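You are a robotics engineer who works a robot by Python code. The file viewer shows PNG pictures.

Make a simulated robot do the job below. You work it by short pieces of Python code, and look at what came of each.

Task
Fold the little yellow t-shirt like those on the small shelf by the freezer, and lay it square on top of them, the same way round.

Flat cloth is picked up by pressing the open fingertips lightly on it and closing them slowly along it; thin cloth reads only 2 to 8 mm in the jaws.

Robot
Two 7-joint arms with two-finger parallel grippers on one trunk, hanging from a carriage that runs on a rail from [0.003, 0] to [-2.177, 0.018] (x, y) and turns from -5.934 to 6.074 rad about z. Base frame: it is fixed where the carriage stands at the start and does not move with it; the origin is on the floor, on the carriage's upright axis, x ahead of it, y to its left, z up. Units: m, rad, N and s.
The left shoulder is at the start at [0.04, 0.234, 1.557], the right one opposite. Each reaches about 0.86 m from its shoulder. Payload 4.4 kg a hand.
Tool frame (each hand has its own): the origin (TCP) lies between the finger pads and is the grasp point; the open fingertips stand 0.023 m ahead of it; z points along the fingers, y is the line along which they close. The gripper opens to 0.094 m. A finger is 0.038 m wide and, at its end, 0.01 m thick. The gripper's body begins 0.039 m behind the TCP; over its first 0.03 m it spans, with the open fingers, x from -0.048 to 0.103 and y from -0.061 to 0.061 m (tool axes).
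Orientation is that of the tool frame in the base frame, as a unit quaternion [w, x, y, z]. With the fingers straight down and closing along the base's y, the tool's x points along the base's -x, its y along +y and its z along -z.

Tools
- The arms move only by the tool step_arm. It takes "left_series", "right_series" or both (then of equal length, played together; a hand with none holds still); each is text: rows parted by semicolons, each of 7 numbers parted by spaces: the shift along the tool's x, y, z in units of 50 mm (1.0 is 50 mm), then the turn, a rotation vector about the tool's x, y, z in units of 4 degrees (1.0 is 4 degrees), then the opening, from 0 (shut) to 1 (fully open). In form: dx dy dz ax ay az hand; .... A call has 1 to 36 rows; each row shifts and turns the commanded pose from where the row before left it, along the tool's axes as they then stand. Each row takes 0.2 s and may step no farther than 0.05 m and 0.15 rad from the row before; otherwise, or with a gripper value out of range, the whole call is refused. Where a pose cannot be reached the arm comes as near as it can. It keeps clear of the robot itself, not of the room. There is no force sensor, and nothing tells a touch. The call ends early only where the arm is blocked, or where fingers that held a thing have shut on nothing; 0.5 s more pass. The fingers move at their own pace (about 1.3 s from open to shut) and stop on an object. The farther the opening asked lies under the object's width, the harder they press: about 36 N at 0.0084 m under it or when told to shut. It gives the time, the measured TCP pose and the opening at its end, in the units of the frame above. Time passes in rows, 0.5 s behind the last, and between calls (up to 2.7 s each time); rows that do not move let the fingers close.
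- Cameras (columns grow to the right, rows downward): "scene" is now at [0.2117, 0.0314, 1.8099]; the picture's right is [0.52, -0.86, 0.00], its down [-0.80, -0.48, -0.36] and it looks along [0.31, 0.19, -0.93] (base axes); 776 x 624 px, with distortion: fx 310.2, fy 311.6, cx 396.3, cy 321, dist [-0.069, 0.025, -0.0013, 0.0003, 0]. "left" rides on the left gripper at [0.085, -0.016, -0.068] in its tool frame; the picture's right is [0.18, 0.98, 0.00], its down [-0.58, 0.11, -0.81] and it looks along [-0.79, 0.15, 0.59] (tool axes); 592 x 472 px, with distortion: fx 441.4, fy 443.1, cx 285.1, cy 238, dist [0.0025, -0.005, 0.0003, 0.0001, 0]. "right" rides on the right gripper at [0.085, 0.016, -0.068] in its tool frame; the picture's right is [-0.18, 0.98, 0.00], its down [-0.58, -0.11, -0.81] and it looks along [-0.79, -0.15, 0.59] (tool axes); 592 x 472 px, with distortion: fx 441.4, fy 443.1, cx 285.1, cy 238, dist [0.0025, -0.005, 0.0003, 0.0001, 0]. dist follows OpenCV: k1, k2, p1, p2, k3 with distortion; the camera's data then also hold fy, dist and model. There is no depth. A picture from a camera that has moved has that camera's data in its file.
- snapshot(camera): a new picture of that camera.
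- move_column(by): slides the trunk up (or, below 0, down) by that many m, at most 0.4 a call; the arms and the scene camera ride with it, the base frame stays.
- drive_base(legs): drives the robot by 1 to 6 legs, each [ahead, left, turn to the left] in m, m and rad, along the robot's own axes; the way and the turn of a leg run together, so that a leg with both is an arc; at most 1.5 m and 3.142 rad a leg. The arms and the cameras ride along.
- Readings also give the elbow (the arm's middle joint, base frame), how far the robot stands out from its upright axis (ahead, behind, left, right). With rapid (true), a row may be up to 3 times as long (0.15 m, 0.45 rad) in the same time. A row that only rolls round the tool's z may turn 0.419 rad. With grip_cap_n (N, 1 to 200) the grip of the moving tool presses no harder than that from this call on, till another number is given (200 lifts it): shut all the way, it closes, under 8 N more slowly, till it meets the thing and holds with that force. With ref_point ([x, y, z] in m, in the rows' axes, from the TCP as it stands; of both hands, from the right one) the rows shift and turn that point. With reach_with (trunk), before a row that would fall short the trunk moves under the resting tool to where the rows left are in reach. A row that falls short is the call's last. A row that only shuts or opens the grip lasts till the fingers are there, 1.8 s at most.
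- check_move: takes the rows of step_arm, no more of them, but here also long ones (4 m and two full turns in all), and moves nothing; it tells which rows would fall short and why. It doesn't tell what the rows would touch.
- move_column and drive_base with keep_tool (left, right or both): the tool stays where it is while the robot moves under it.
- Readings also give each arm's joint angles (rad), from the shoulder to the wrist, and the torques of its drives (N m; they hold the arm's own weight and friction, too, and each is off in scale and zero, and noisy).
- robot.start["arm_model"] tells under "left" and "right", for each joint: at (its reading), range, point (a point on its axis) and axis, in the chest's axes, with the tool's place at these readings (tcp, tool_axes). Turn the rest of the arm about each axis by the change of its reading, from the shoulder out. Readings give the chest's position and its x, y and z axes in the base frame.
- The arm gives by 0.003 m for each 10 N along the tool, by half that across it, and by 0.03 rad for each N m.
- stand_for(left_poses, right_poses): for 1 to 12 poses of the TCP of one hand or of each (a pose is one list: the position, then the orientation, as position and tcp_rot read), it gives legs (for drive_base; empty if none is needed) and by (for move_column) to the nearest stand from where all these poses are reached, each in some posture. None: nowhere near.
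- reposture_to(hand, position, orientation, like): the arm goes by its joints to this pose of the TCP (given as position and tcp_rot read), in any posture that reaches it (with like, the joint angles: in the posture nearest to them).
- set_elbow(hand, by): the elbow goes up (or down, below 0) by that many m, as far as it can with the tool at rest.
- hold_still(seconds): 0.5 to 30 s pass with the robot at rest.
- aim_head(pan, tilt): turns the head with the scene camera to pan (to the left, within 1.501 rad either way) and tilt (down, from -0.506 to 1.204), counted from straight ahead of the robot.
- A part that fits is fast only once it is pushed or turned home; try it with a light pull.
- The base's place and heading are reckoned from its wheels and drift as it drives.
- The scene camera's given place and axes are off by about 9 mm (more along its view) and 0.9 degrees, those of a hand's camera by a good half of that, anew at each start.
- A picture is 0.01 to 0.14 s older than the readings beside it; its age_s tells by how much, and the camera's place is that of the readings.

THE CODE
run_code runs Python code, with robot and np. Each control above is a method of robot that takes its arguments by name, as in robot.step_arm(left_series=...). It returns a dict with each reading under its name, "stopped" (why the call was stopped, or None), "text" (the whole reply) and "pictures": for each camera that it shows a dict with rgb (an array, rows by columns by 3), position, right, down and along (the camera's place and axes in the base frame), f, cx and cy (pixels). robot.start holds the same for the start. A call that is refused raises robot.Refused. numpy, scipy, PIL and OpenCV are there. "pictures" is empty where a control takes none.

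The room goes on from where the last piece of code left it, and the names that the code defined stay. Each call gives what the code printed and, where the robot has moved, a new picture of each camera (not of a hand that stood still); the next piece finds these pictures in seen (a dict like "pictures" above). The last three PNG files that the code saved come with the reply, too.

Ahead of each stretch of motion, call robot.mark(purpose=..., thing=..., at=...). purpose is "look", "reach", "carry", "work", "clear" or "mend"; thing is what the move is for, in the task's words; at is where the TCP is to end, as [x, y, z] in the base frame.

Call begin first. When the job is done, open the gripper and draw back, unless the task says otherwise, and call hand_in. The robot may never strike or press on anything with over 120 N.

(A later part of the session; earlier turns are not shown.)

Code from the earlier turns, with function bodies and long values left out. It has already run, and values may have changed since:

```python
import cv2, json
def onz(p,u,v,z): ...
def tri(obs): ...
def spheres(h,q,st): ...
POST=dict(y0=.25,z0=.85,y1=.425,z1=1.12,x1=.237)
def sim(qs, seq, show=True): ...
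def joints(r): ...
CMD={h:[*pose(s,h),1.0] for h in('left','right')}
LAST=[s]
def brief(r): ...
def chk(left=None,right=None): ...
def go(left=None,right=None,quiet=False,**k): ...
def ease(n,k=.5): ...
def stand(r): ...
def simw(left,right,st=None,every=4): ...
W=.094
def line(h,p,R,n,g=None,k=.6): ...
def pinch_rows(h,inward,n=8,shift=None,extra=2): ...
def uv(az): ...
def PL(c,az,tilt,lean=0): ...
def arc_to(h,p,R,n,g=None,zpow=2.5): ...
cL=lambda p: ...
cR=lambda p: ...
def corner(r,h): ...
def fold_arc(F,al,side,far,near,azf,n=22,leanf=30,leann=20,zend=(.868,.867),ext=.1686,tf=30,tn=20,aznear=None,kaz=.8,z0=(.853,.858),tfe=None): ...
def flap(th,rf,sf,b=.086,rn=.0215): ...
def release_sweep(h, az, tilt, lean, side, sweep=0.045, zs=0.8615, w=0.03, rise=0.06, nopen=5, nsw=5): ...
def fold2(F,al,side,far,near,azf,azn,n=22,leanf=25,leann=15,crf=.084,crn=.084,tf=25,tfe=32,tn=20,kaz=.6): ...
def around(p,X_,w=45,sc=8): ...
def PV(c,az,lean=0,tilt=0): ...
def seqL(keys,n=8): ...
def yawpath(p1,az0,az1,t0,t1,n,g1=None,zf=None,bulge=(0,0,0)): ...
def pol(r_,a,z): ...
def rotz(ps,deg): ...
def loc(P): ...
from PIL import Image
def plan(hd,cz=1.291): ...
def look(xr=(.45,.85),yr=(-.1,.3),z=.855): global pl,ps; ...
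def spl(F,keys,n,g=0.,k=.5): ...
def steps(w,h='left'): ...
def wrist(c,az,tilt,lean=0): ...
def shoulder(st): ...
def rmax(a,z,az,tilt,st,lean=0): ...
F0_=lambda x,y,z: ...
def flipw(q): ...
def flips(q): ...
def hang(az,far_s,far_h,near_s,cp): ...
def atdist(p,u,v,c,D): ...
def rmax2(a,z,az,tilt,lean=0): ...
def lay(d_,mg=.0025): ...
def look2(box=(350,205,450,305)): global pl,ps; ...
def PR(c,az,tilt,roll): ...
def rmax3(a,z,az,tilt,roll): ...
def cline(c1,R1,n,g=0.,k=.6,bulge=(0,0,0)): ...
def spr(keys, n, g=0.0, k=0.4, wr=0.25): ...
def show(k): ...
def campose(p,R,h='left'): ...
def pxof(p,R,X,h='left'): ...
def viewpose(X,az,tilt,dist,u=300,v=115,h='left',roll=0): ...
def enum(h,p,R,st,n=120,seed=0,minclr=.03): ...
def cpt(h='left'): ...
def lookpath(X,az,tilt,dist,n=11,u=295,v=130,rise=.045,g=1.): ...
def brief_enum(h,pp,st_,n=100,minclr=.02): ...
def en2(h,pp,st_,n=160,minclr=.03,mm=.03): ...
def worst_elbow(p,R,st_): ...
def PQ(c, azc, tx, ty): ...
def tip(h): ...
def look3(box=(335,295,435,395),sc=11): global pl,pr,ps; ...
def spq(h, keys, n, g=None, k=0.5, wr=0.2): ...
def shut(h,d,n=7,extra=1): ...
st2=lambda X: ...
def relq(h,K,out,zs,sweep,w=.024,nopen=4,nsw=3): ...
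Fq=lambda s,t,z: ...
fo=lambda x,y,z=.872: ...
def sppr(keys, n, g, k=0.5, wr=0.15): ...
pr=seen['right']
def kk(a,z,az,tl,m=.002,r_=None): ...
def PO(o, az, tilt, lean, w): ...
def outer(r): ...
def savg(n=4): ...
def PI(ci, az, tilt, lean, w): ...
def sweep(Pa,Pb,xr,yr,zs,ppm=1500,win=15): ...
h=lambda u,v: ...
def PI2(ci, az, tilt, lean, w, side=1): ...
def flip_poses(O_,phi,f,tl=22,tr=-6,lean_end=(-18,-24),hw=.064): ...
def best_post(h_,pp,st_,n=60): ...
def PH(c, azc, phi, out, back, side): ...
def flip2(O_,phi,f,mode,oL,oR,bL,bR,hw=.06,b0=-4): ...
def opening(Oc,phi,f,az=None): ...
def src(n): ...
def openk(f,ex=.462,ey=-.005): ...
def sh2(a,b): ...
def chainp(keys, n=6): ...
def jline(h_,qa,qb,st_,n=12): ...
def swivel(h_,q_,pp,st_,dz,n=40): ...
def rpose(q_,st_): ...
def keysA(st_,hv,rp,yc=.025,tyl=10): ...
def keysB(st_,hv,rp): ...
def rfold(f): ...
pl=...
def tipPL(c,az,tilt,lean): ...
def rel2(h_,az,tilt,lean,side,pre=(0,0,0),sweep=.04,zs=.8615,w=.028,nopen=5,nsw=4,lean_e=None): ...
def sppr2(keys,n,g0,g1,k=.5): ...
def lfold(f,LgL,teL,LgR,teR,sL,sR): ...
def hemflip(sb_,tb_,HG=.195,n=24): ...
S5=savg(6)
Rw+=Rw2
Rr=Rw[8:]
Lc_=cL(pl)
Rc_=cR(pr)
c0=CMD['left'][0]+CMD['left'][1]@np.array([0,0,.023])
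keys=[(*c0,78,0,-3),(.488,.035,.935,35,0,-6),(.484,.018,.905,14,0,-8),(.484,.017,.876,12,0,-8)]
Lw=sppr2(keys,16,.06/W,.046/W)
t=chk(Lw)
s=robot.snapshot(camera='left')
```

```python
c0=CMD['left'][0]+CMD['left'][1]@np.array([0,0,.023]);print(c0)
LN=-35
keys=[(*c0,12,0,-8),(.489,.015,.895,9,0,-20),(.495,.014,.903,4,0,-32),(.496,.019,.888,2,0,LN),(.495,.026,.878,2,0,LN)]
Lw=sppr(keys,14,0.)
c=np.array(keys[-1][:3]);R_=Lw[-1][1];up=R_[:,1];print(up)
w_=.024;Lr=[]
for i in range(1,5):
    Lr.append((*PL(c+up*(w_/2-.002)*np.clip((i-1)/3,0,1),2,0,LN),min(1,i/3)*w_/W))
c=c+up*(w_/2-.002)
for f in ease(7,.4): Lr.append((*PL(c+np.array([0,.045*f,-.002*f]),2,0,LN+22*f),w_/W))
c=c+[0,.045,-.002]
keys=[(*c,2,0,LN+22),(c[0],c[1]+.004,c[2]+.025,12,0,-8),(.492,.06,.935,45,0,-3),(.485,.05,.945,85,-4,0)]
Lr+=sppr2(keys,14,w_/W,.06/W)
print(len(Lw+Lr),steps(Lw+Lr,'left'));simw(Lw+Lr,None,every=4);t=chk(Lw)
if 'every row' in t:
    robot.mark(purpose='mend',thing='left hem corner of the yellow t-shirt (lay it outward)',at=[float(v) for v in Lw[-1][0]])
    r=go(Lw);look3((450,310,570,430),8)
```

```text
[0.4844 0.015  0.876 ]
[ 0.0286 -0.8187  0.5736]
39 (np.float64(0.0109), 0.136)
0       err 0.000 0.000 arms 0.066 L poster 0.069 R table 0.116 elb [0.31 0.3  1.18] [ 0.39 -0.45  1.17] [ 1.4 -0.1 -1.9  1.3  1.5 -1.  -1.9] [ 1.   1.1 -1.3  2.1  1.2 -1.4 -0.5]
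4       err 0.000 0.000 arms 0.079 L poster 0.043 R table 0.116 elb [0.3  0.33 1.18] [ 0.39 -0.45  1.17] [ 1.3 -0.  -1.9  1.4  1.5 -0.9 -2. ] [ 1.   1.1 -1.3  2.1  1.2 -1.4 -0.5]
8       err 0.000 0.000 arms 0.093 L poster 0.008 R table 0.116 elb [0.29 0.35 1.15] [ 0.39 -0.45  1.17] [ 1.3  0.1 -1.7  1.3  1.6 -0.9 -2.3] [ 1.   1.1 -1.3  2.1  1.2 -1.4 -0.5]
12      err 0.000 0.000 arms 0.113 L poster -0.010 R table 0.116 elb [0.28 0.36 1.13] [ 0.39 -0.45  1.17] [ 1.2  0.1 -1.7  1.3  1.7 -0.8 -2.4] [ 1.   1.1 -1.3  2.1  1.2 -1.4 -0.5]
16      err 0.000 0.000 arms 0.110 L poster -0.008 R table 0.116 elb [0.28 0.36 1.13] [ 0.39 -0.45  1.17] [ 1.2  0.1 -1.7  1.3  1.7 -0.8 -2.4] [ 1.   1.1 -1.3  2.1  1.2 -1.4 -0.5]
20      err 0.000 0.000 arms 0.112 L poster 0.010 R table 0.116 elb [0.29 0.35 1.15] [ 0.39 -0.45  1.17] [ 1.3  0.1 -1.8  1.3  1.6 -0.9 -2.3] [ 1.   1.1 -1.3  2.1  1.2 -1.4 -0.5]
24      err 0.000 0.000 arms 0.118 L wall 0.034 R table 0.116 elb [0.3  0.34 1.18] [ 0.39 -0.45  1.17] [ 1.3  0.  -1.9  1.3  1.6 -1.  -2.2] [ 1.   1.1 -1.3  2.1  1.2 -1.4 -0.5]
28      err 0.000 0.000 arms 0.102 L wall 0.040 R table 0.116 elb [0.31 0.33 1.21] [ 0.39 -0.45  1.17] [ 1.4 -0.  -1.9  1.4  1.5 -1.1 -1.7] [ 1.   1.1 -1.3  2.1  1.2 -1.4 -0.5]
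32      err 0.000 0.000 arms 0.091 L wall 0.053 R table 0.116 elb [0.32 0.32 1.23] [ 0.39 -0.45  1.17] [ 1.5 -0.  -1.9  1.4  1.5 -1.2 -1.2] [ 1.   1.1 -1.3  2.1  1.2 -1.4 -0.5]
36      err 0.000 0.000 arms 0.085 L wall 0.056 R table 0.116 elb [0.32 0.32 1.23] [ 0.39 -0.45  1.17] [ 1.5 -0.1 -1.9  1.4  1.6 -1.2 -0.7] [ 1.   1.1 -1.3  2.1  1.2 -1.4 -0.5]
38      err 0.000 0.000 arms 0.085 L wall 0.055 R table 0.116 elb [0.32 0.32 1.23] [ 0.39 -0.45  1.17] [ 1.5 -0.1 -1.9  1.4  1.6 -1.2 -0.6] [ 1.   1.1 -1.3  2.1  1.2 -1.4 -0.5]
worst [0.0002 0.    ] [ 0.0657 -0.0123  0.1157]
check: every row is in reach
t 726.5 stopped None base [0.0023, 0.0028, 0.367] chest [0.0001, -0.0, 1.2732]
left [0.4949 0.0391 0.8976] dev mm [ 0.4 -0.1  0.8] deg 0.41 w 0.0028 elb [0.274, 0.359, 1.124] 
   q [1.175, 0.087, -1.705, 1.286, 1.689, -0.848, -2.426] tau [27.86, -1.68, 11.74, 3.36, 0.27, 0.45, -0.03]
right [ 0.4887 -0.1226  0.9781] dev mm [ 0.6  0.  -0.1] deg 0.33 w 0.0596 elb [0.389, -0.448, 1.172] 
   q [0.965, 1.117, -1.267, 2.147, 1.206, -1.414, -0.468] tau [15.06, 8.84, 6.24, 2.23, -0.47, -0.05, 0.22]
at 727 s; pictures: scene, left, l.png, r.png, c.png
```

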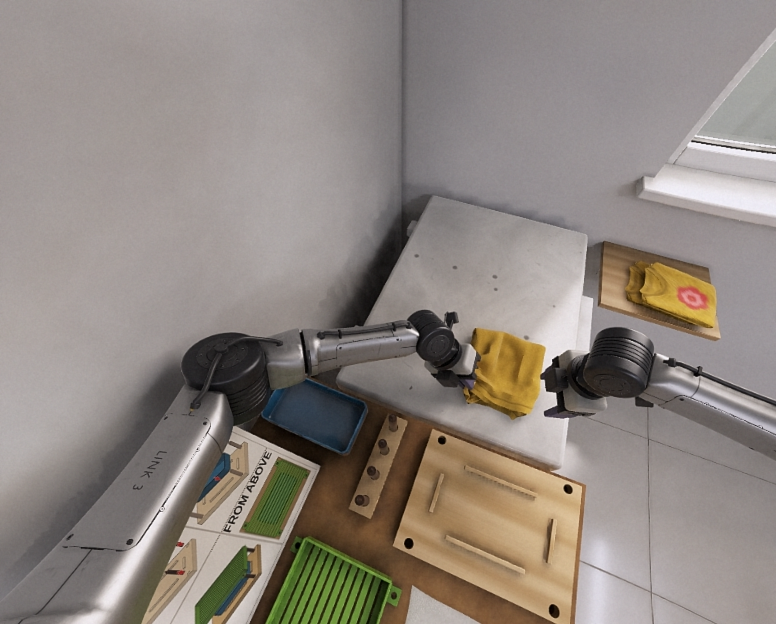

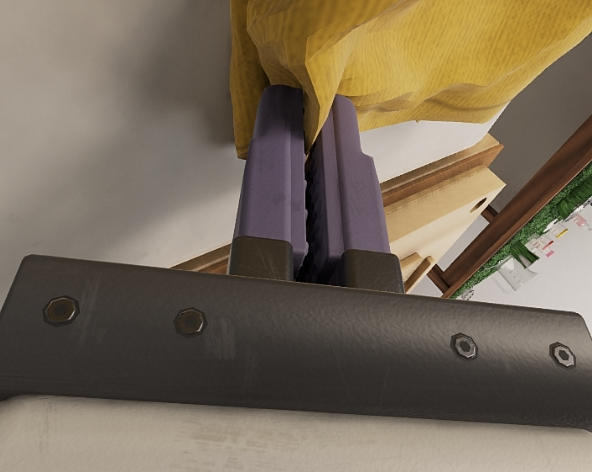

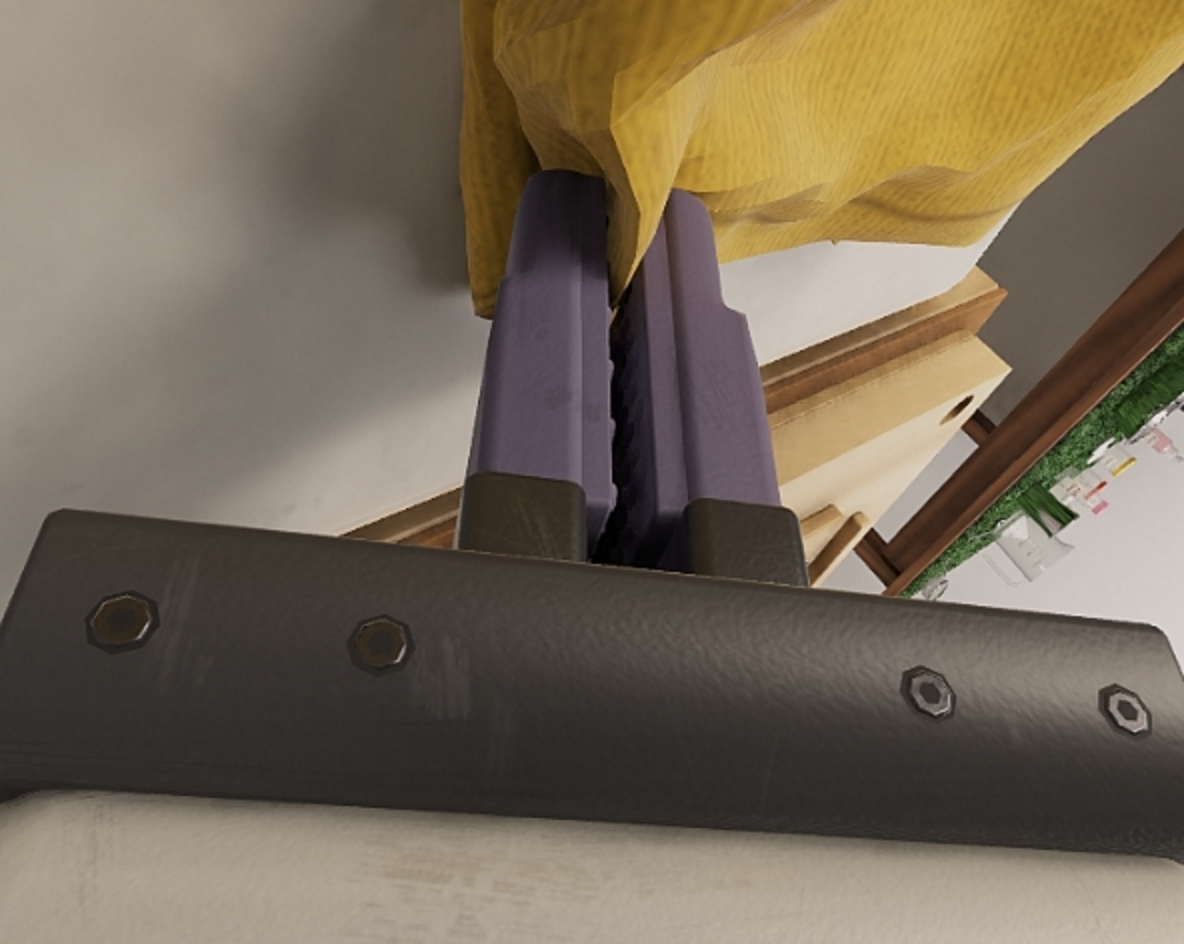

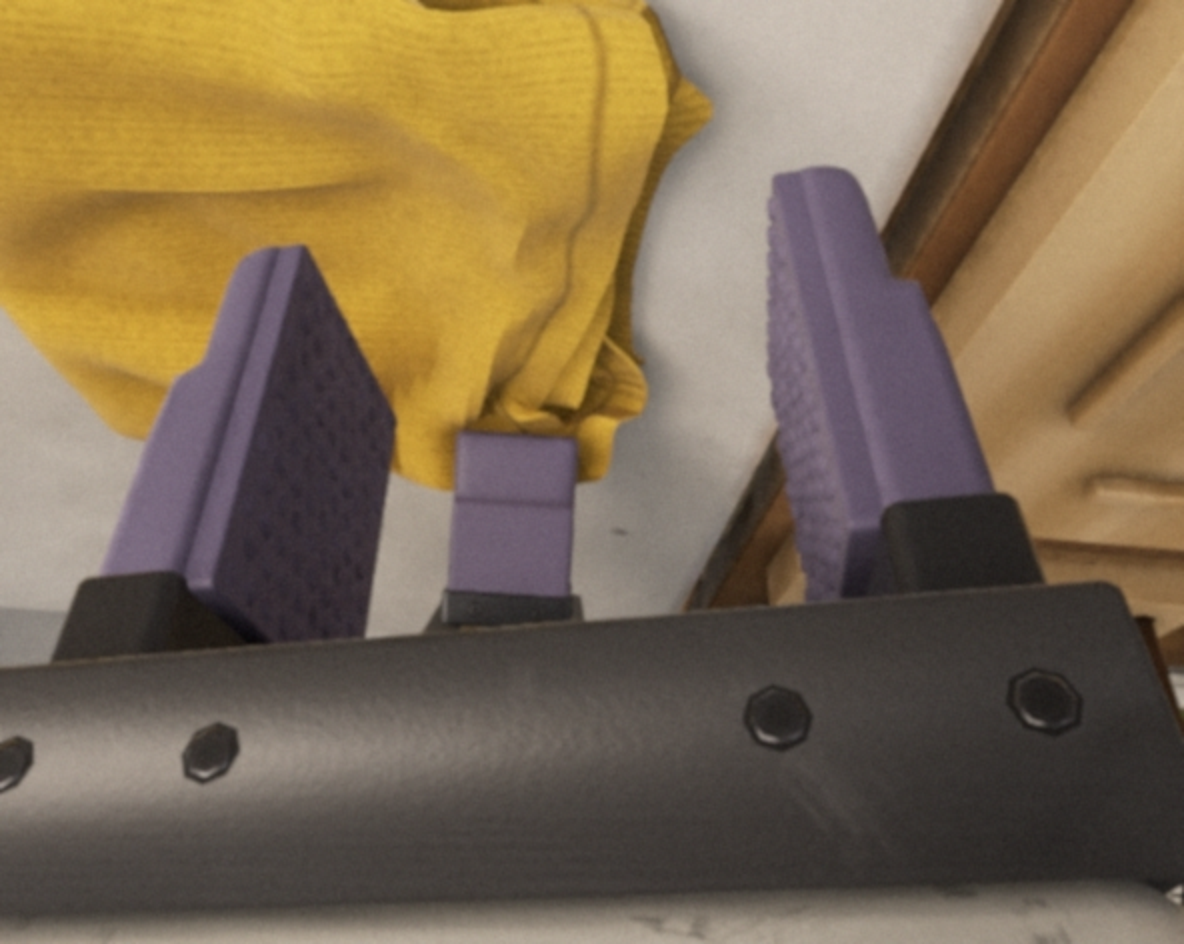

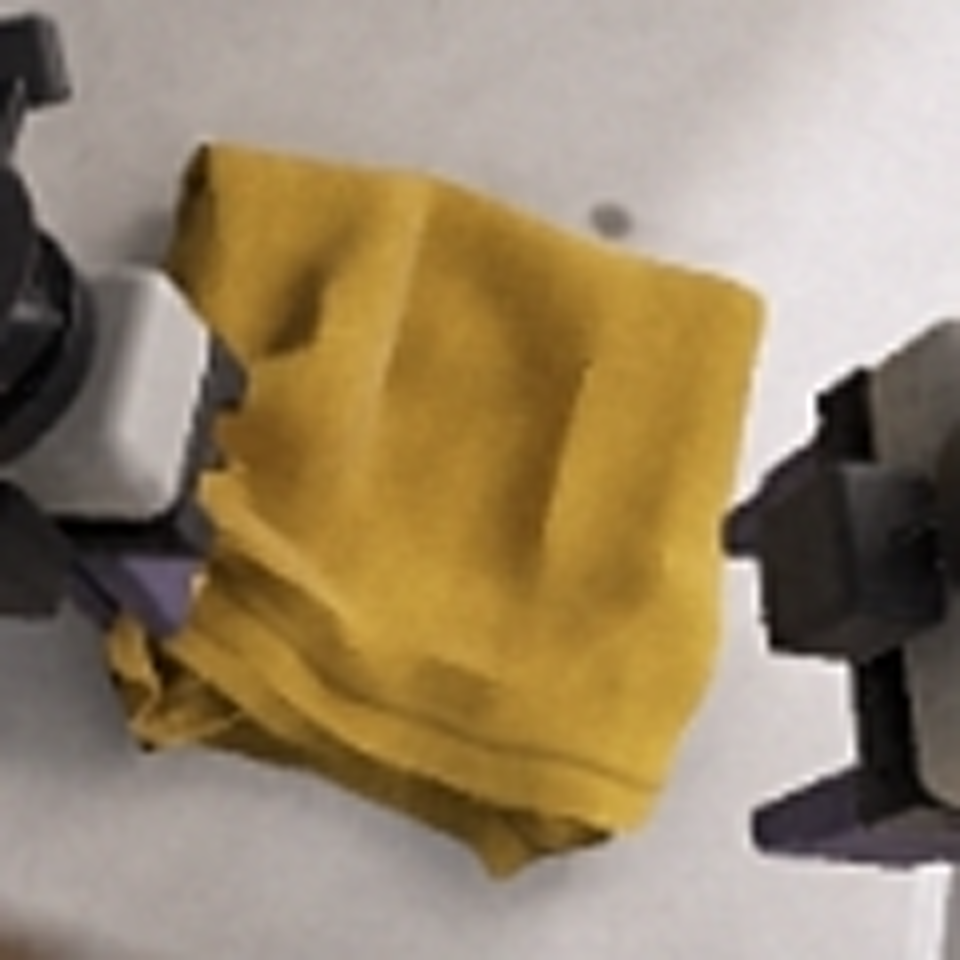

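```python
S6=savg(4)
a=S5['rgb'][380:624,60:340];b=S6['rgb'][380:624,60:340]
Image.fromarray(cv2.resize(np.hstack([a,b]),None,fx=3,fy=3,interpolation=cv2.INTER_CUBIC)).save('a.png')
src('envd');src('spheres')
print(spheres('left',joints(LAST[0])['left'],stand(LAST[0])).round(3))
```

```text
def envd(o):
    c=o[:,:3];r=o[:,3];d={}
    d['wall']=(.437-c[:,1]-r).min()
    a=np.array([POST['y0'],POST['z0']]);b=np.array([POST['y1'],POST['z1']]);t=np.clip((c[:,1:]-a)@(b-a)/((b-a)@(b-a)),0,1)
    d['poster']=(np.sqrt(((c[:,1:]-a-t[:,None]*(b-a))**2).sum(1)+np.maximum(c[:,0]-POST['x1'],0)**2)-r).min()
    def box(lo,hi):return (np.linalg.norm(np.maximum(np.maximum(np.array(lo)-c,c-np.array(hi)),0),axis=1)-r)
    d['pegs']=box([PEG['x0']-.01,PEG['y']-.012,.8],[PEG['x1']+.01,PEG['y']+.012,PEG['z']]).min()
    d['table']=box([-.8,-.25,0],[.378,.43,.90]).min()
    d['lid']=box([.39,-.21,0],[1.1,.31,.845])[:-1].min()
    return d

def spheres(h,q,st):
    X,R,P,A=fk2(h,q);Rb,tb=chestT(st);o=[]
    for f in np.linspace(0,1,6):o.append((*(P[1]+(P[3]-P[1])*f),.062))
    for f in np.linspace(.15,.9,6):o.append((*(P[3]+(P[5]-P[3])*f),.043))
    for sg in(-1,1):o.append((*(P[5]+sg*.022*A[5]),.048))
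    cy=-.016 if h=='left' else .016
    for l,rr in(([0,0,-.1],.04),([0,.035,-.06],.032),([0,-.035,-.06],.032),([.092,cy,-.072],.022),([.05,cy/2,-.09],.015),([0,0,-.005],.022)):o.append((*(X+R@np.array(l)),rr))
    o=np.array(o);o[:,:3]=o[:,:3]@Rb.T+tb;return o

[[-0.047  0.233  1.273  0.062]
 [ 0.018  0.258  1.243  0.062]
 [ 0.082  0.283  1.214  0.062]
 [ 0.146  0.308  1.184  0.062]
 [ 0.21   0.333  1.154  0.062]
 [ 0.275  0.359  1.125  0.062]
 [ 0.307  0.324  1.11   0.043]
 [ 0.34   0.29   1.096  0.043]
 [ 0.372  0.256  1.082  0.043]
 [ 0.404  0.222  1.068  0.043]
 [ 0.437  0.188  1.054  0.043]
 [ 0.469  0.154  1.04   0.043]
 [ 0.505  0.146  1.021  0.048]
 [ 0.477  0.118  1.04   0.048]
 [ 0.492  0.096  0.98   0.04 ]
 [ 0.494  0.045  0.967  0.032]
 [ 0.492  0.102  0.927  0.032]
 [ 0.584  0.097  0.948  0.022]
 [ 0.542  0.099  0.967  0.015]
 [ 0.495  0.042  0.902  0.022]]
at 727 s; pictures: a.png
```

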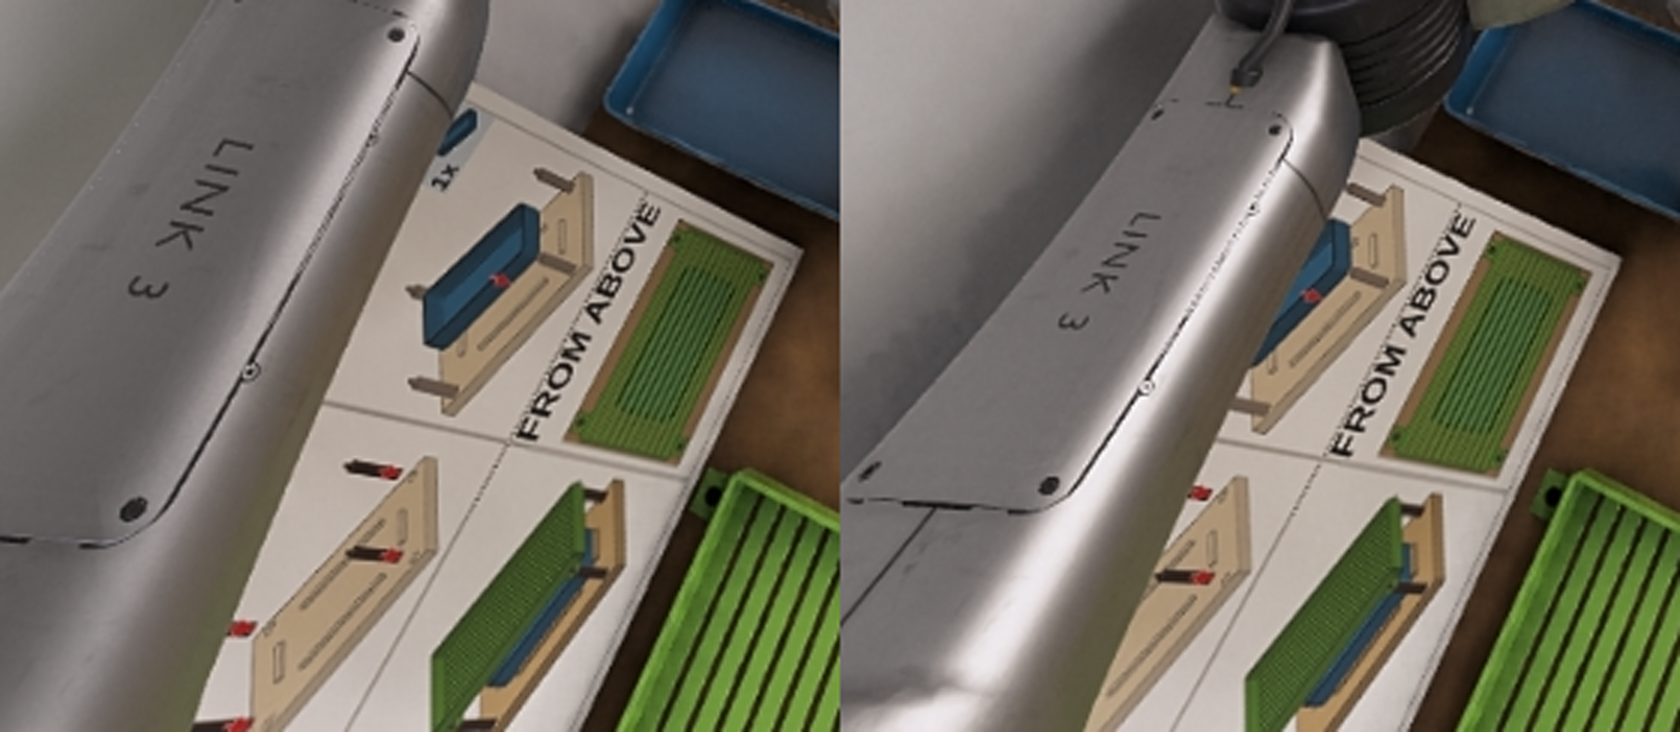

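```python
robot.mark(purpose='mend',thing='left elbow (off the instruction card)',at=[float(v) for v in CMD['left'][0]])
r=robot.set_elbow(hand='left',by=0.07);LAST[0]=r;brief(r)
S7=savg(4)
a=S5['rgb'][380:624,60:340];b=S7['rgb'][380:624,60:340]
Image.fromarray(cv2.resize(np.hstack([a,b]),None,fx=3,fy=3,interpolation=cv2.INTER_CUBIC)).save('a.png');print(POST)
```

```text
t 727.7 stopped None base [0.0023, 0.0028, 0.367] chest [-0.0001, -0.0, 1.2731]
left [0.4943 0.0391 0.8976] dev mm [-0.2 -0.1  0.8] deg 0.29 w 0.0028 elb [0.305, 0.341, 1.2] 
   q [1.415, 0.003, -2.096, 1.285, 2.166, -0.579, -2.588] tau [29.14, -0.84, 11.07, -0.47, 0.11, 0.3, -0.08]
right [ 0.4883 -0.1228  0.9779] dev mm [ 0.2 -0.2 -0.3] deg 0.33 w 0.0596 elb [0.389, -0.448, 1.172] 
   q [0.965, 1.119, -1.267, 2.147, 1.206, -1.414, -0.468] tau [14.47, 8.29, 5.94, 2.34, -0.49, -0.04, 0.19]
{'y0': 0.249, 'z0': 0.85, 'y1': 0.395, 'z1': 1.127, 'x1': 0.237}
at 728 s; pictures: scene, a.png
```

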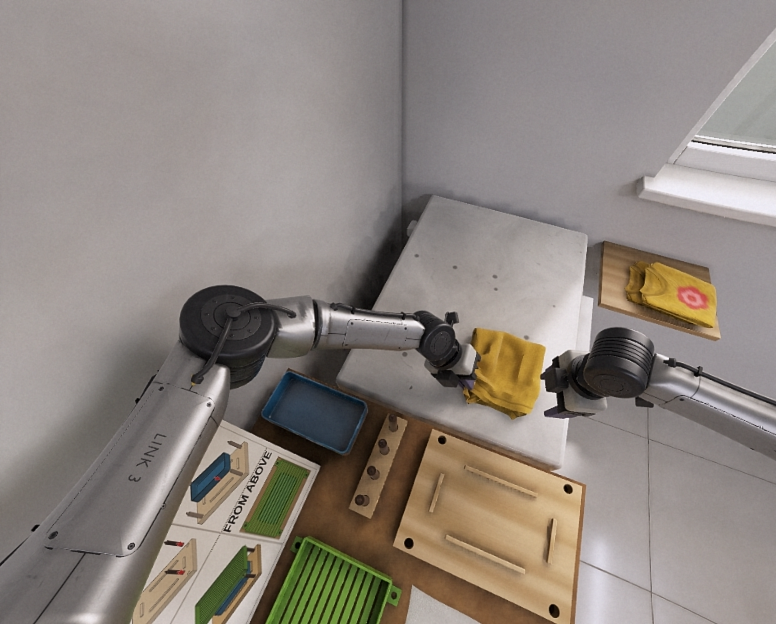

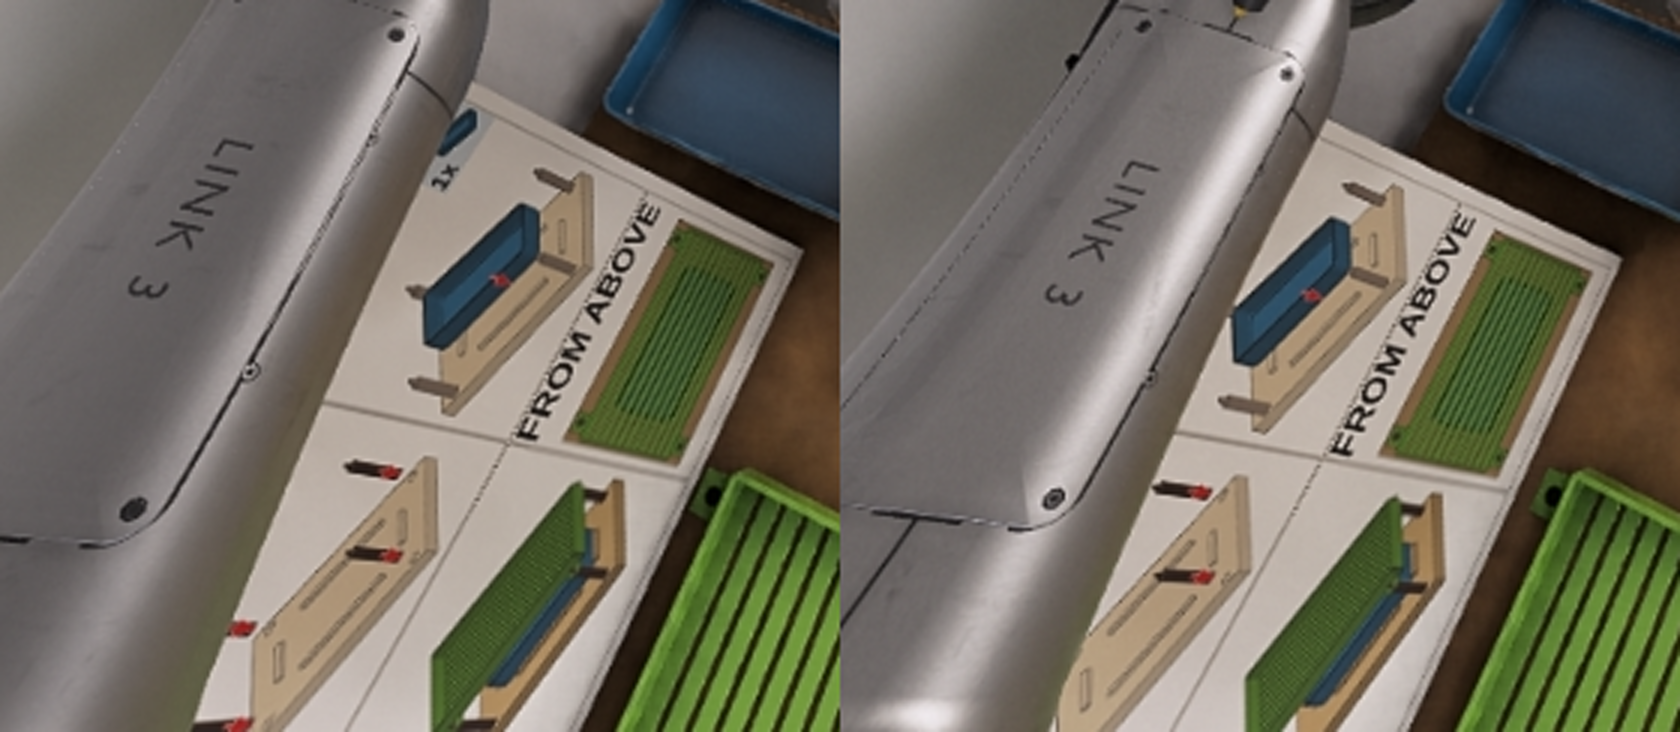

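```python
def safe(Lw,Rw,every=6,env=.012,arms=.005,show=True):
    r=LAST[0];st=stand(r);n=len(Lw or Rw)
    seq=[(str(i) if i%every==0 or i==n-1 else '',st,Lw[i][:2] if Lw else None,Rw[i][:2] if Rw else None) for i in range(n)]
    q,o=sim(joints(r),seq,show=show);e=o[:,:2].max(0);c=o[:,2:].min(0);print('worst',e.round(4),c.round(4))
    ok=e.max()<.003 and c[0]>arms and min(c[1:])>env
    for h_,w in(('left',Lw),('right',Rw)):
        if w:
            s_=steps(w,h_)
            if s_[0]>.05 or s_[1]>.15: print('row too long',h_,s_);ok=False
    if ok and n<=36: ok='every row' in chk(Lw,Rw)
    print('OK' if ok else 'NOT OK');return ok
if safe(Lr,None):
    robot.mark(purpose='clear',thing='left hem corner of the yellow t-shirt',at=[float(v) for v in Lr[-1][0]])
    r=go(Lr);look3((450,310,570,430),8)
```

```text
0       err 0.000 0.000 arms 0.116 L wall 0.034 R table 0.116 elb [0.31 0.34 1.2 ] [ 0.39 -0.45  1.17] [ 1.4  0.  -2.1  1.3  2.2 -0.6 -2.6] [ 1.   1.1 -1.3  2.1  1.2 -1.4 -0.5]
6       err 0.000 0.000 arms 0.112 L wall 0.054 R table 0.116 elb [0.32 0.32 1.24] [ 0.39 -0.45  1.17] [ 1.5 -0.1 -2.2  1.3  2.1 -0.6 -2.4] [ 1.   1.1 -1.3  2.1  1.2 -1.4 -0.5]
12      err 0.000 0.000 arms 0.110 L wall 0.097 R table 0.116 elb [0.33 0.28 1.3 ] [ 0.39 -0.45  1.17] [ 1.7 -0.2 -2.4  1.4  2.1 -0.7 -2.1] [ 1.   1.1 -1.3  2.1  1.2 -1.4 -0.5]
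18      err 0.000 0.000 arms 0.088 L pegs 0.094 R table 0.116 elb [0.32 0.22 1.35] [ 0.39 -0.45  1.17] [ 1.9 -0.3 -2.5  1.4  2.3 -0.7 -1.4] [ 1.   1.1 -1.3  2.1  1.2 -1.4 -0.5]
24      err 0.000 0.000 arms 0.080 L pegs 0.104 R table 0.116 elb [0.32 0.21 1.37] [ 0.39 -0.45  1.17] [ 1.9 -0.4 -2.5  1.4  2.5 -0.6 -0.9] [ 1.   1.1 -1.3  2.1  1.2 -1.4 -0.5]
worst [0.0002 0.    ] [0.0797 0.0339 0.1162]
check: every row is in reach
OK
t 733.3 stopped None base [0.0023, 0.0028, 0.367] chest [0.0, 0.0, 1.2726]
left [0.4846 0.0478 0.9684] dev mm [-0.2  0.6  0.1] deg 0.30 w 0.0594 elb [0.324, 0.29, 1.296] 
   q [1.681, -0.147, -2.152, 1.391, 1.871, -0.953, -0.62] tau [28.57, 1.11, 10.4, -2.8, 0.1, -0.02, -0.1]
right [ 0.4883 -0.1227  0.9779] dev mm [ 0.2 -0.1 -0.3] deg 0.33 w 0.0596 elb [0.39, -0.448, 1.174] 
   q [0.979, 1.121, -1.283, 2.147, 1.21, -1.407, -0.464] tau [14.99, 8.27, 6.02, 2.4, -0.49, -0.06, 0.21]
at 733 s; pictures: scene, left, l.png, r.png, c.png
```

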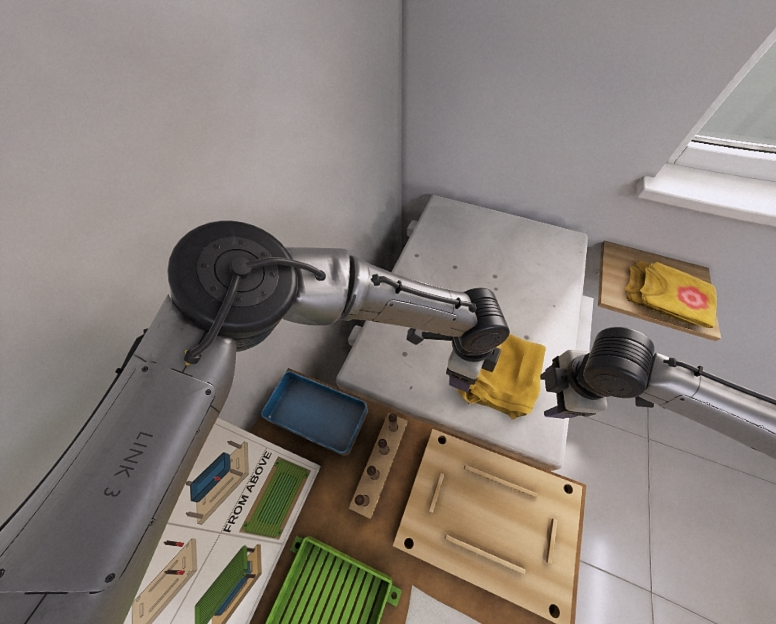

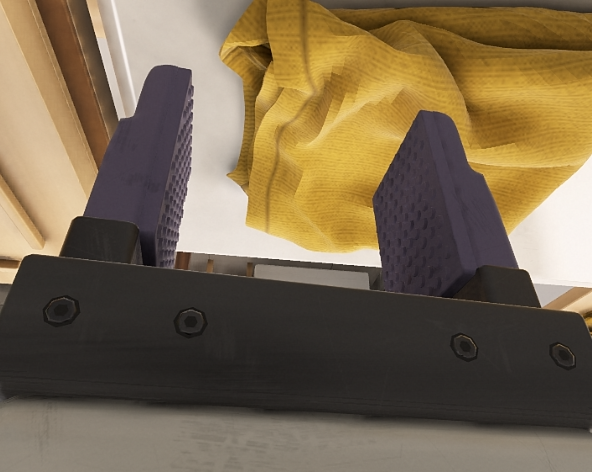

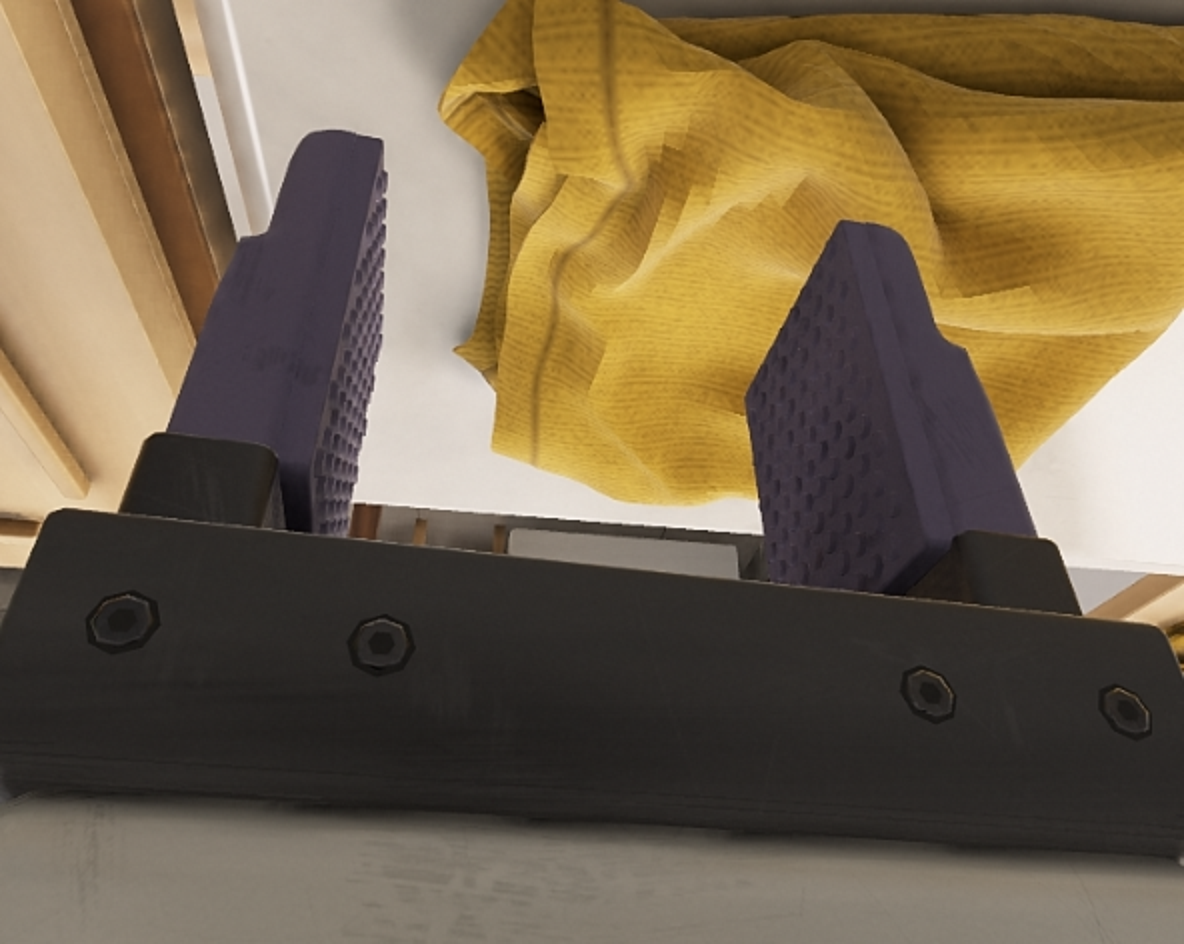

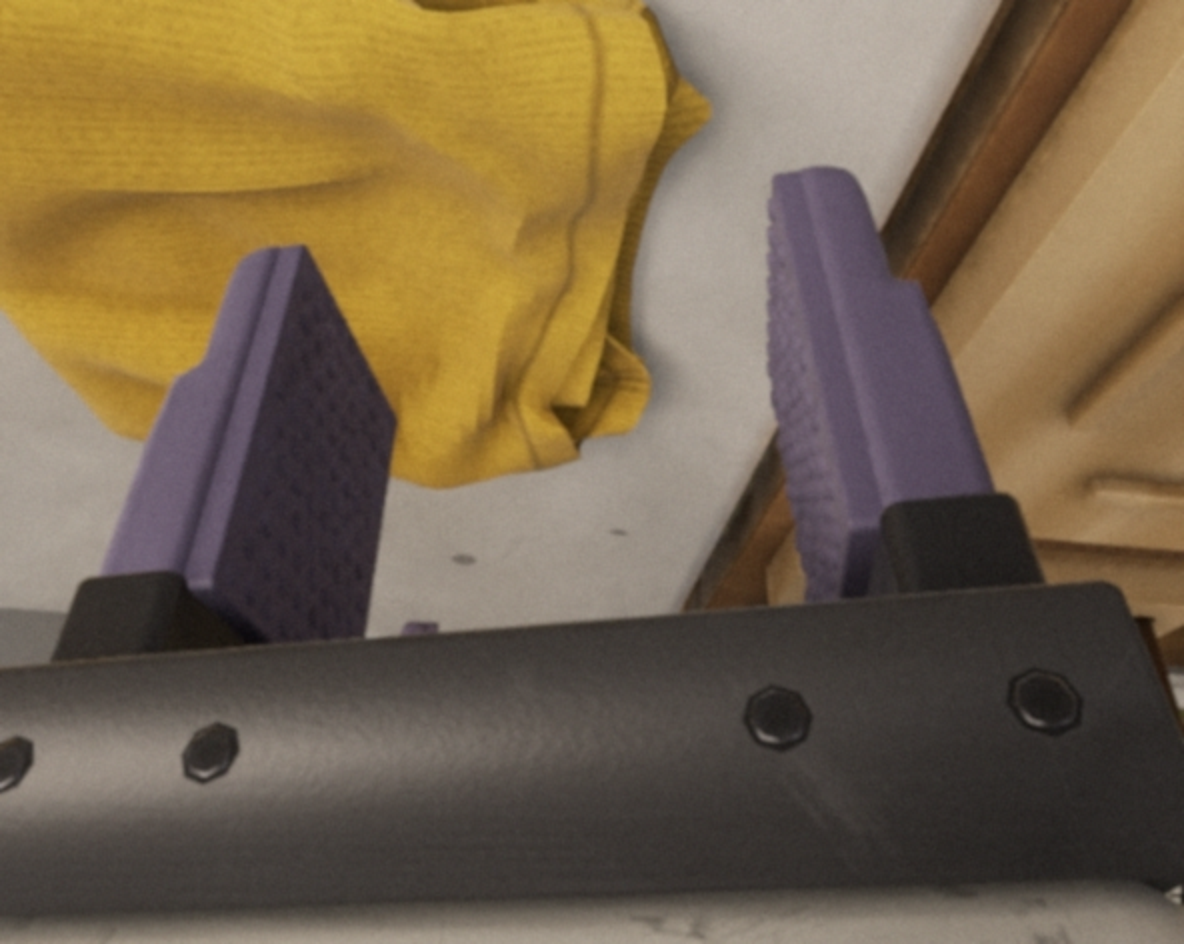

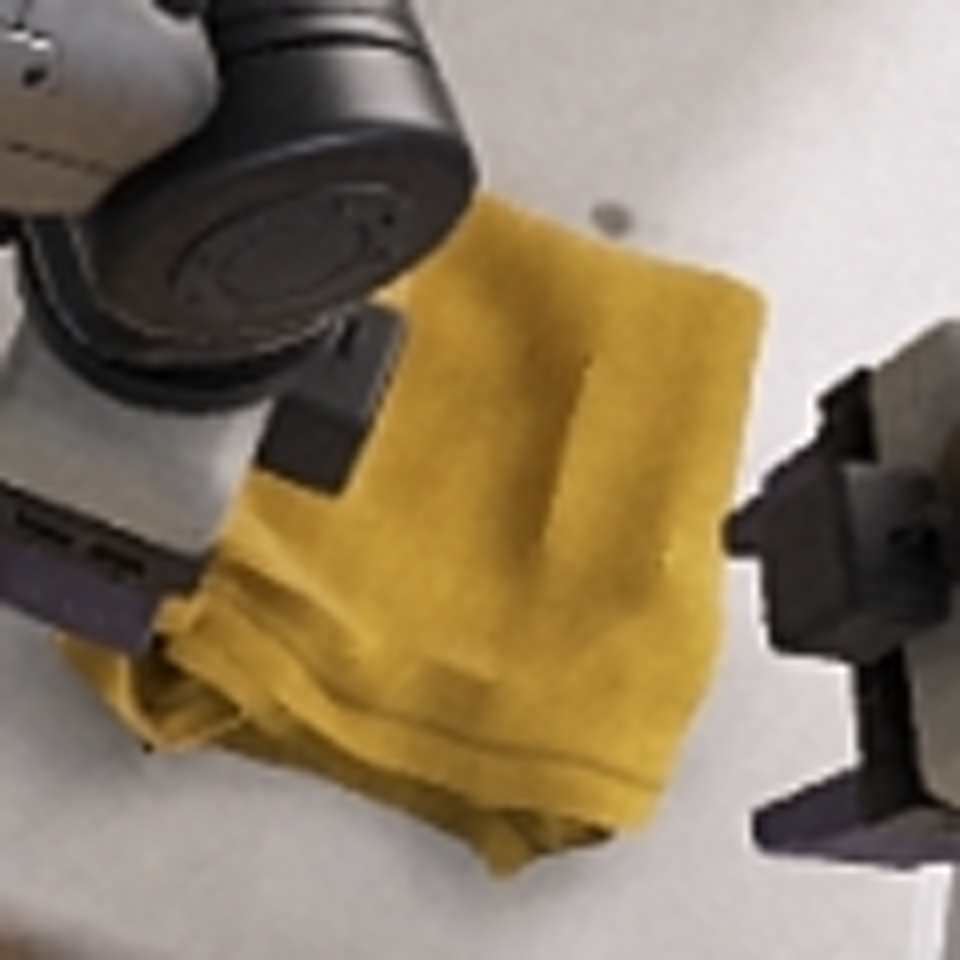

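```python
Lc_=cL(pl);Rc_=cR(pr)
for n,a,b in(('loop2',(440,108),(650,385)),('neckR',(453,350),(712,110)),('hemR',(493,450),(650,8)),('hemKink',(545,122),(556,405))):
    X_,e=tri([(Lc_,*h(*a)),(Rc_,*h(*b))]);print(n,X_.round(4),np.round(e,4))
q0=joints(LAST[0]);st0=stand(LAST[0]);cl=tuple(CMD['left'][:2]);cr=tuple(CMD['right'][:2]);ch=st0[1]
yl,yr=.018,-.092
def B(x,z,tx,tl_=8,tr_=8): return PQ([x,yl,z],91.5,tx,-tl_),PQ([x+.002,yr,z],-88.5,tx,tr_)
for hd in(10,5,0):
    st=(hd,ch)
    keys=[('now',st0,cl,cr),('turn',st,cl,cr),('Lpin',st,B(.475,.854,8,1)[0],cr),('Lshut',st,B(.495,.856,18,1)[0],cr),('Ltilt',st,B(.495,.860,18,11)[0],cr),('Rpin',st,B(.495,.86,18,11)[0],B(.475,.854,8,8,4)[1]),('Rshut',st,B(.495,.86,18,11)[0],B(.495,.856,18,8,4)[1]),
      ('up',st,*B(.49,.95,10)),('hang',st,*B(.44,1.01,0)),('mid',st,*B(.51,.94,-18)),('lay',st,*B(.56,.885,-26)),('sweep',st,*B(.63,.875,0))]
    print(hd);q,o=sim(q0,chainp(keys,6));print('worst',o[:,:2].max(0).round(4),o[:,2:].min(0).round(3))
```

```text
loop2 [0.4532 0.0131 0.863 ] [0.0007 0.0007]
neckR [ 0.4539 -0.0831  0.8522] [0.001 0.001]
hemR [ 0.4717 -0.1155  0.8675] [0.0018 0.0018]
hemKink [0.4801 0.0181 0.8706] [0.0028 0.0028]
10
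turn    err 0.000 0.000 arms 0.084 L wall 0.078 R table 0.116 elb [0.37 0.3  1.32] [ 0.36 -0.44  1.15] [ 1.7  0.1 -2.2  1.6  1.8 -0.9 -0.5] [ 1.1  0.8 -1.3  2.   1.2 -1.5 -0.6]
Lpin    err 0.000 0.000 arms 0.069 L table 0.028 R table 0.116 elb [0.37 0.23 1.27] [ 0.36 -0.44  1.15] [ 1.6 -0.1 -2.4  1.5  1.5 -0.7 -0. ] [ 1.1  0.8 -1.3  2.   1.2 -1.5 -0.6]
Lshut   err 0.000 0.000 arms 0.066 L table 0.031 R table 0.116 elb [0.37 0.22 1.28] [ 0.36 -0.44  1.15] [ 1.7 -0.2 -2.5  1.5  1.2 -0.7  0.3] [ 1.1  0.8 -1.3  2.   1.2 -1.5 -0.6]
Ltilt   err 0.000 0.000 arms 0.095 L table 0.032 R table 0.116 elb [0.37 0.26 1.28] [ 0.36 -0.44  1.15] [ 1.6 -0.1 -2.4  1.6  1.1 -0.5  0.3] [ 1.1  0.8 -1.3  2.   1.2 -1.5 -0.6]
Rpin    err 0.000 0.000 arms 0.053 L table 0.032 R table 0.029 elb [0.37 0.26 1.28] [ 0.35 -0.41  1.09] [ 1.6 -0.1 -2.4  1.6  1.1 -0.5  0.3] [ 0.9  0.7 -1.4  1.9  0.9 -1.4 -0.2]
Rshut   err 0.000 0.000 arms 0.057 L table 0.032 R table 0.033 elb [0.37 0.26 1.28] [ 0.35 -0.41  1.09] [ 1.6 -0.1 -2.4  1.6  1.1 -0.5  0.3] [ 0.9  0.7 -1.4  1.9  0.7 -1.3 -0.2]
up      err 0.000 0.000 arms 0.058 L pegs 0.093 R table 0.109 elb [0.36 0.26 1.35] [ 0.36 -0.43  1.13] [ 1.8 -0.  -2.3  1.7  1.6 -0.6 -0.1] [ 1.   0.8 -1.3  2.   1.  -1.4 -0.2]
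hang    err 0.000 0.000 arms 0.057 L wall 0.081 R table 0.130 elb [0.35 0.29 1.39] [ 0.37 -0.43  1.15] [ 1.9  0.  -2.2  1.8  1.9 -0.8 -0.2] [ 1.1  0.8 -1.2  2.2  1.3 -1.6 -0.2]
mid     err 0.000 0.000 arms 0.040 L wall 0.113 R lid 0.130 elb [0.37 0.26 1.26] [ 0.39 -0.39  1.13] [ 1.6 -0.  -2.1  1.2  2.2 -1.2 -0.8] [ 1.   0.7 -1.2  1.6  1.5 -1.6 -0.5]
lay     err 0.004 0.000 arms 0.030 L lid 0.068 R lid 0.067 elb [0.34 0.13 1.15] [ 0.4  -0.33  1.11] [ 1.3 -0.4 -2.1  0.2  2.2 -1.6 -1.2] [ 1.   0.5 -1.3  1.2  1.6 -1.6 -0.8]
sweep   err 0.007 0.000 arms 0.029 L lid 0.078 R lid 0.080 elb [0.34 0.13 1.16] [ 0.4  -0.34  1.12] [ 1.2 -0.4 -1.8  0.1  1.7 -1.2 -1.2] [ 1.1  0.6 -1.3  1.3  1.3 -1.3 -0.8]
worst [0.0074 0.0001] [0.029 0.028 0.029]
5
turn    err 0.000 0.000 arms 0.085 L wall 0.078 R table 0.116 elb [0.39 0.3  1.33] [ 0.35 -0.43  1.14] [ 1.8  0.1 -2.3  1.7  1.8 -0.8 -0.4] [ 1.1  0.7 -1.3  1.9  1.2 -1.5 -0.6]
Lpin    err 0.000 0.000 arms 0.067 L table 0.028 R table 0.116 elb [0.39 0.23 1.28] [ 0.35 -0.43  1.14] [ 1.7 -0.1 -2.4  1.6  1.5 -0.7  0.1] [ 1.1  0.7 -1.3  1.9  1.2 -1.5 -0.6]
Lshut   err 0.000 0.000 arms 0.064 L table 0.031 R table 0.116 elb [0.39 0.22 1.29] [ 0.35 -0.43  1.14] [ 1.7 -0.1 -2.5  1.6  1.2 -0.7  0.4] [ 1.1  0.7 -1.3  1.9  1.2 -1.5 -0.6]
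Ltilt   err 0.000 0.000 arms 0.093 L table 0.032 R table 0.116 elb [0.39 0.26 1.28] [ 0.35 -0.43  1.14] [ 1.7  0.  -2.4  1.7  1.  -0.6  0.4] [ 1.1  0.7 -1.3  1.9  1.2 -1.5 -0.6]
Rpin    err 0.000 0.000 arms 0.050 L table 0.032 R table 0.029 elb [0.39 0.26 1.28] [ 0.33 -0.41  1.08] [ 1.7  0.  -2.4  1.7  1.  -0.6  0.4] [ 0.9  0.6 -1.4  1.8  0.9 -1.4 -0.3]
Rshut   err 0.000 0.000 arms 0.054 L table 0.032 R table 0.033 elb [0.39 0.26 1.28] [ 0.33 -0.41  1.08] [ 1.7  0.  -2.4  1.7  1.  -0.6  0.4] [ 0.9  0.6 -1.4  1.9  0.7 -1.3 -0.2]
up      err 0.000 0.000 arms 0.059 L pegs 0.093 R table 0.109 elb [0.38 0.26 1.37] [ 0.34 -0.42  1.12] [ 1.9  0.  -2.4  1.7  1.6 -0.6  0. ] [ 1.   0.7 -1.3  2.   1.  -1.5 -0.3]
hang    err 0.000 0.000 arms 0.057 L wall 0.085 R table 0.130 elb [0.37 0.29 1.4 ] [ 0.35 -0.43  1.14] [ 2.   0.1 -2.3  1.9  1.9 -0.7 -0.2] [ 1.1  0.7 -1.2  2.1  1.3 -1.6 -0.2]
mid     err 0.000 0.000 arms 0.039 L wall 0.104 R lid 0.130 elb [0.39 0.27 1.27] [ 0.37 -0.38  1.12] [ 1.6  0.1 -2.2  1.3  2.2 -1.1 -0.7] [ 1.1  0.6 -1.3  1.6  1.5 -1.6 -0.6]
lay     err 0.000 0.000 arms 0.029 L lid 0.066 R lid 0.067 elb [0.38 0.19 1.18] [ 0.39 -0.31  1.11] [ 1.4 -0.1 -2.1  0.6  2.3 -1.4 -1. ] [ 1.1  0.4 -1.3  1.1  1.5 -1.7 -0.9]
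sweep   err 0.000 0.000 arms 0.032 L lid 0.080 R lid 0.080 elb [0.39 0.21 1.21] [ 0.39 -0.33  1.11] [ 1.4 -0.1 -2.2  0.7  2.1 -1.  -0.9] [ 1.1  0.4 -1.3  1.2  1.3 -1.3 -0.8]
worst [0.0002 0.0001] [0.029 0.028 0.029]
0
turn    err 0.000 0.000 arms 0.085 L wall 0.079 R table 0.116 elb [0.4  0.3  1.34] [ 0.33 -0.43  1.13] [ 1.8  0.2 -2.3  1.7  1.8 -0.8 -0.3] [ 1.1  0.6 -1.3  1.9  1.2 -1.5 -0.7]
Lpin    err 0.000 0.000 arms 0.065 L table 0.028 R table 0.116 elb [0.42 0.23 1.29] [ 0.33 -0.43  1.13] [ 1.7  0.  -2.5  1.7  1.4 -0.7  0.2] [ 1.1  0.6 -1.3  1.9  1.2 -1.5 -0.7]
Lshut   err 0.000 0.000 arms 0.063 L table 0.031 R table 0.116 elb [0.42 0.22 1.29] [ 0.33 -0.43  1.13] [ 1.7  0.  -2.5  1.7  1.1 -0.7  0.5] [ 1.1  0.6 -1.3  1.9  1.2 -1.5 -0.7]
Ltilt   err 0.000 0.000 arms 0.092 L table 0.032 R table 0.116 elb [0.41 0.26 1.28] [ 0.33 -0.43  1.13] [ 1.7  0.1 -2.4  1.7  0.9 -0.6  0.5] [ 1.1  0.6 -1.3  1.9  1.2 -1.5 -0.7]
Rpin    err 0.000 0.000 arms 0.047 L table 0.032 R table 0.029 elb [0.41 0.26 1.28] [ 0.31 -0.4   1.08] [ 1.7  0.1 -2.4  1.7  0.9 -0.6  0.5] [ 0.9  0.5 -1.4  1.8  0.9 -1.4 -0.4]
Rshut   err 0.000 0.000 arms 0.051 L table 0.032 R table 0.033 elb [0.41 0.26 1.28] [ 0.31 -0.4   1.07] [ 1.7  0.1 -2.4  1.7  0.9 -0.6  0.5] [ 0.9  0.5 -1.4  1.8  0.7 -1.3 -0.3]
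up      err 0.000 0.000 arms 0.060 L pegs 0.093 R table 0.109 elb [0.4  0.25 1.38] [ 0.33 -0.42  1.12] [ 1.9  0.1 -2.5  1.8  1.5 -0.6  0.1] [ 1.1  0.6 -1.3  1.9  1.  -1.5 -0.4]
hang    err 0.000 0.000 arms 0.058 L wall 0.090 R table 0.130 elb [0.39 0.29 1.41] [ 0.34 -0.42  1.14] [ 2.   0.2 -2.3  1.9  1.8 -0.7 -0.1] [ 1.1  0.6 -1.3  2.   1.3 -1.6 -0.3]
mid     err 0.000 0.000 arms 0.039 L wall 0.098 R lid 0.130 elb [0.41 0.28 1.28] [ 0.36 -0.37  1.12] [ 1.6  0.2 -2.2  1.4  2.2 -1.1 -0.7] [ 1.1  0.4 -1.3  1.5  1.5 -1.7 -0.6]
lay     err 0.000 0.000 arms 0.029 L lid 0.066 R lid 0.067 elb [0.41 0.22 1.2 ] [ 0.38 -0.29  1.11] [ 1.4  0.  -2.1  0.8  2.3 -1.3 -1. ] [ 1.1  0.2 -1.3  0.9  1.5 -1.7 -0.9]
sweep   err 0.000 0.000 arms 0.033 L lid 0.080 R lid 0.080 elb [0.41 0.22 1.22] [ 0.37 -0.31  1.12] [ 1.5  0.  -2.2  0.9  2.1 -0.9 -0.8] [ 1.1  0.3 -1.3  1.   1.3 -1.3 -0.9]
worst [0.0001 0.0001] [0.029 0.028 0.029]
at 733 s; pictures: none, as the robot has not moved
```

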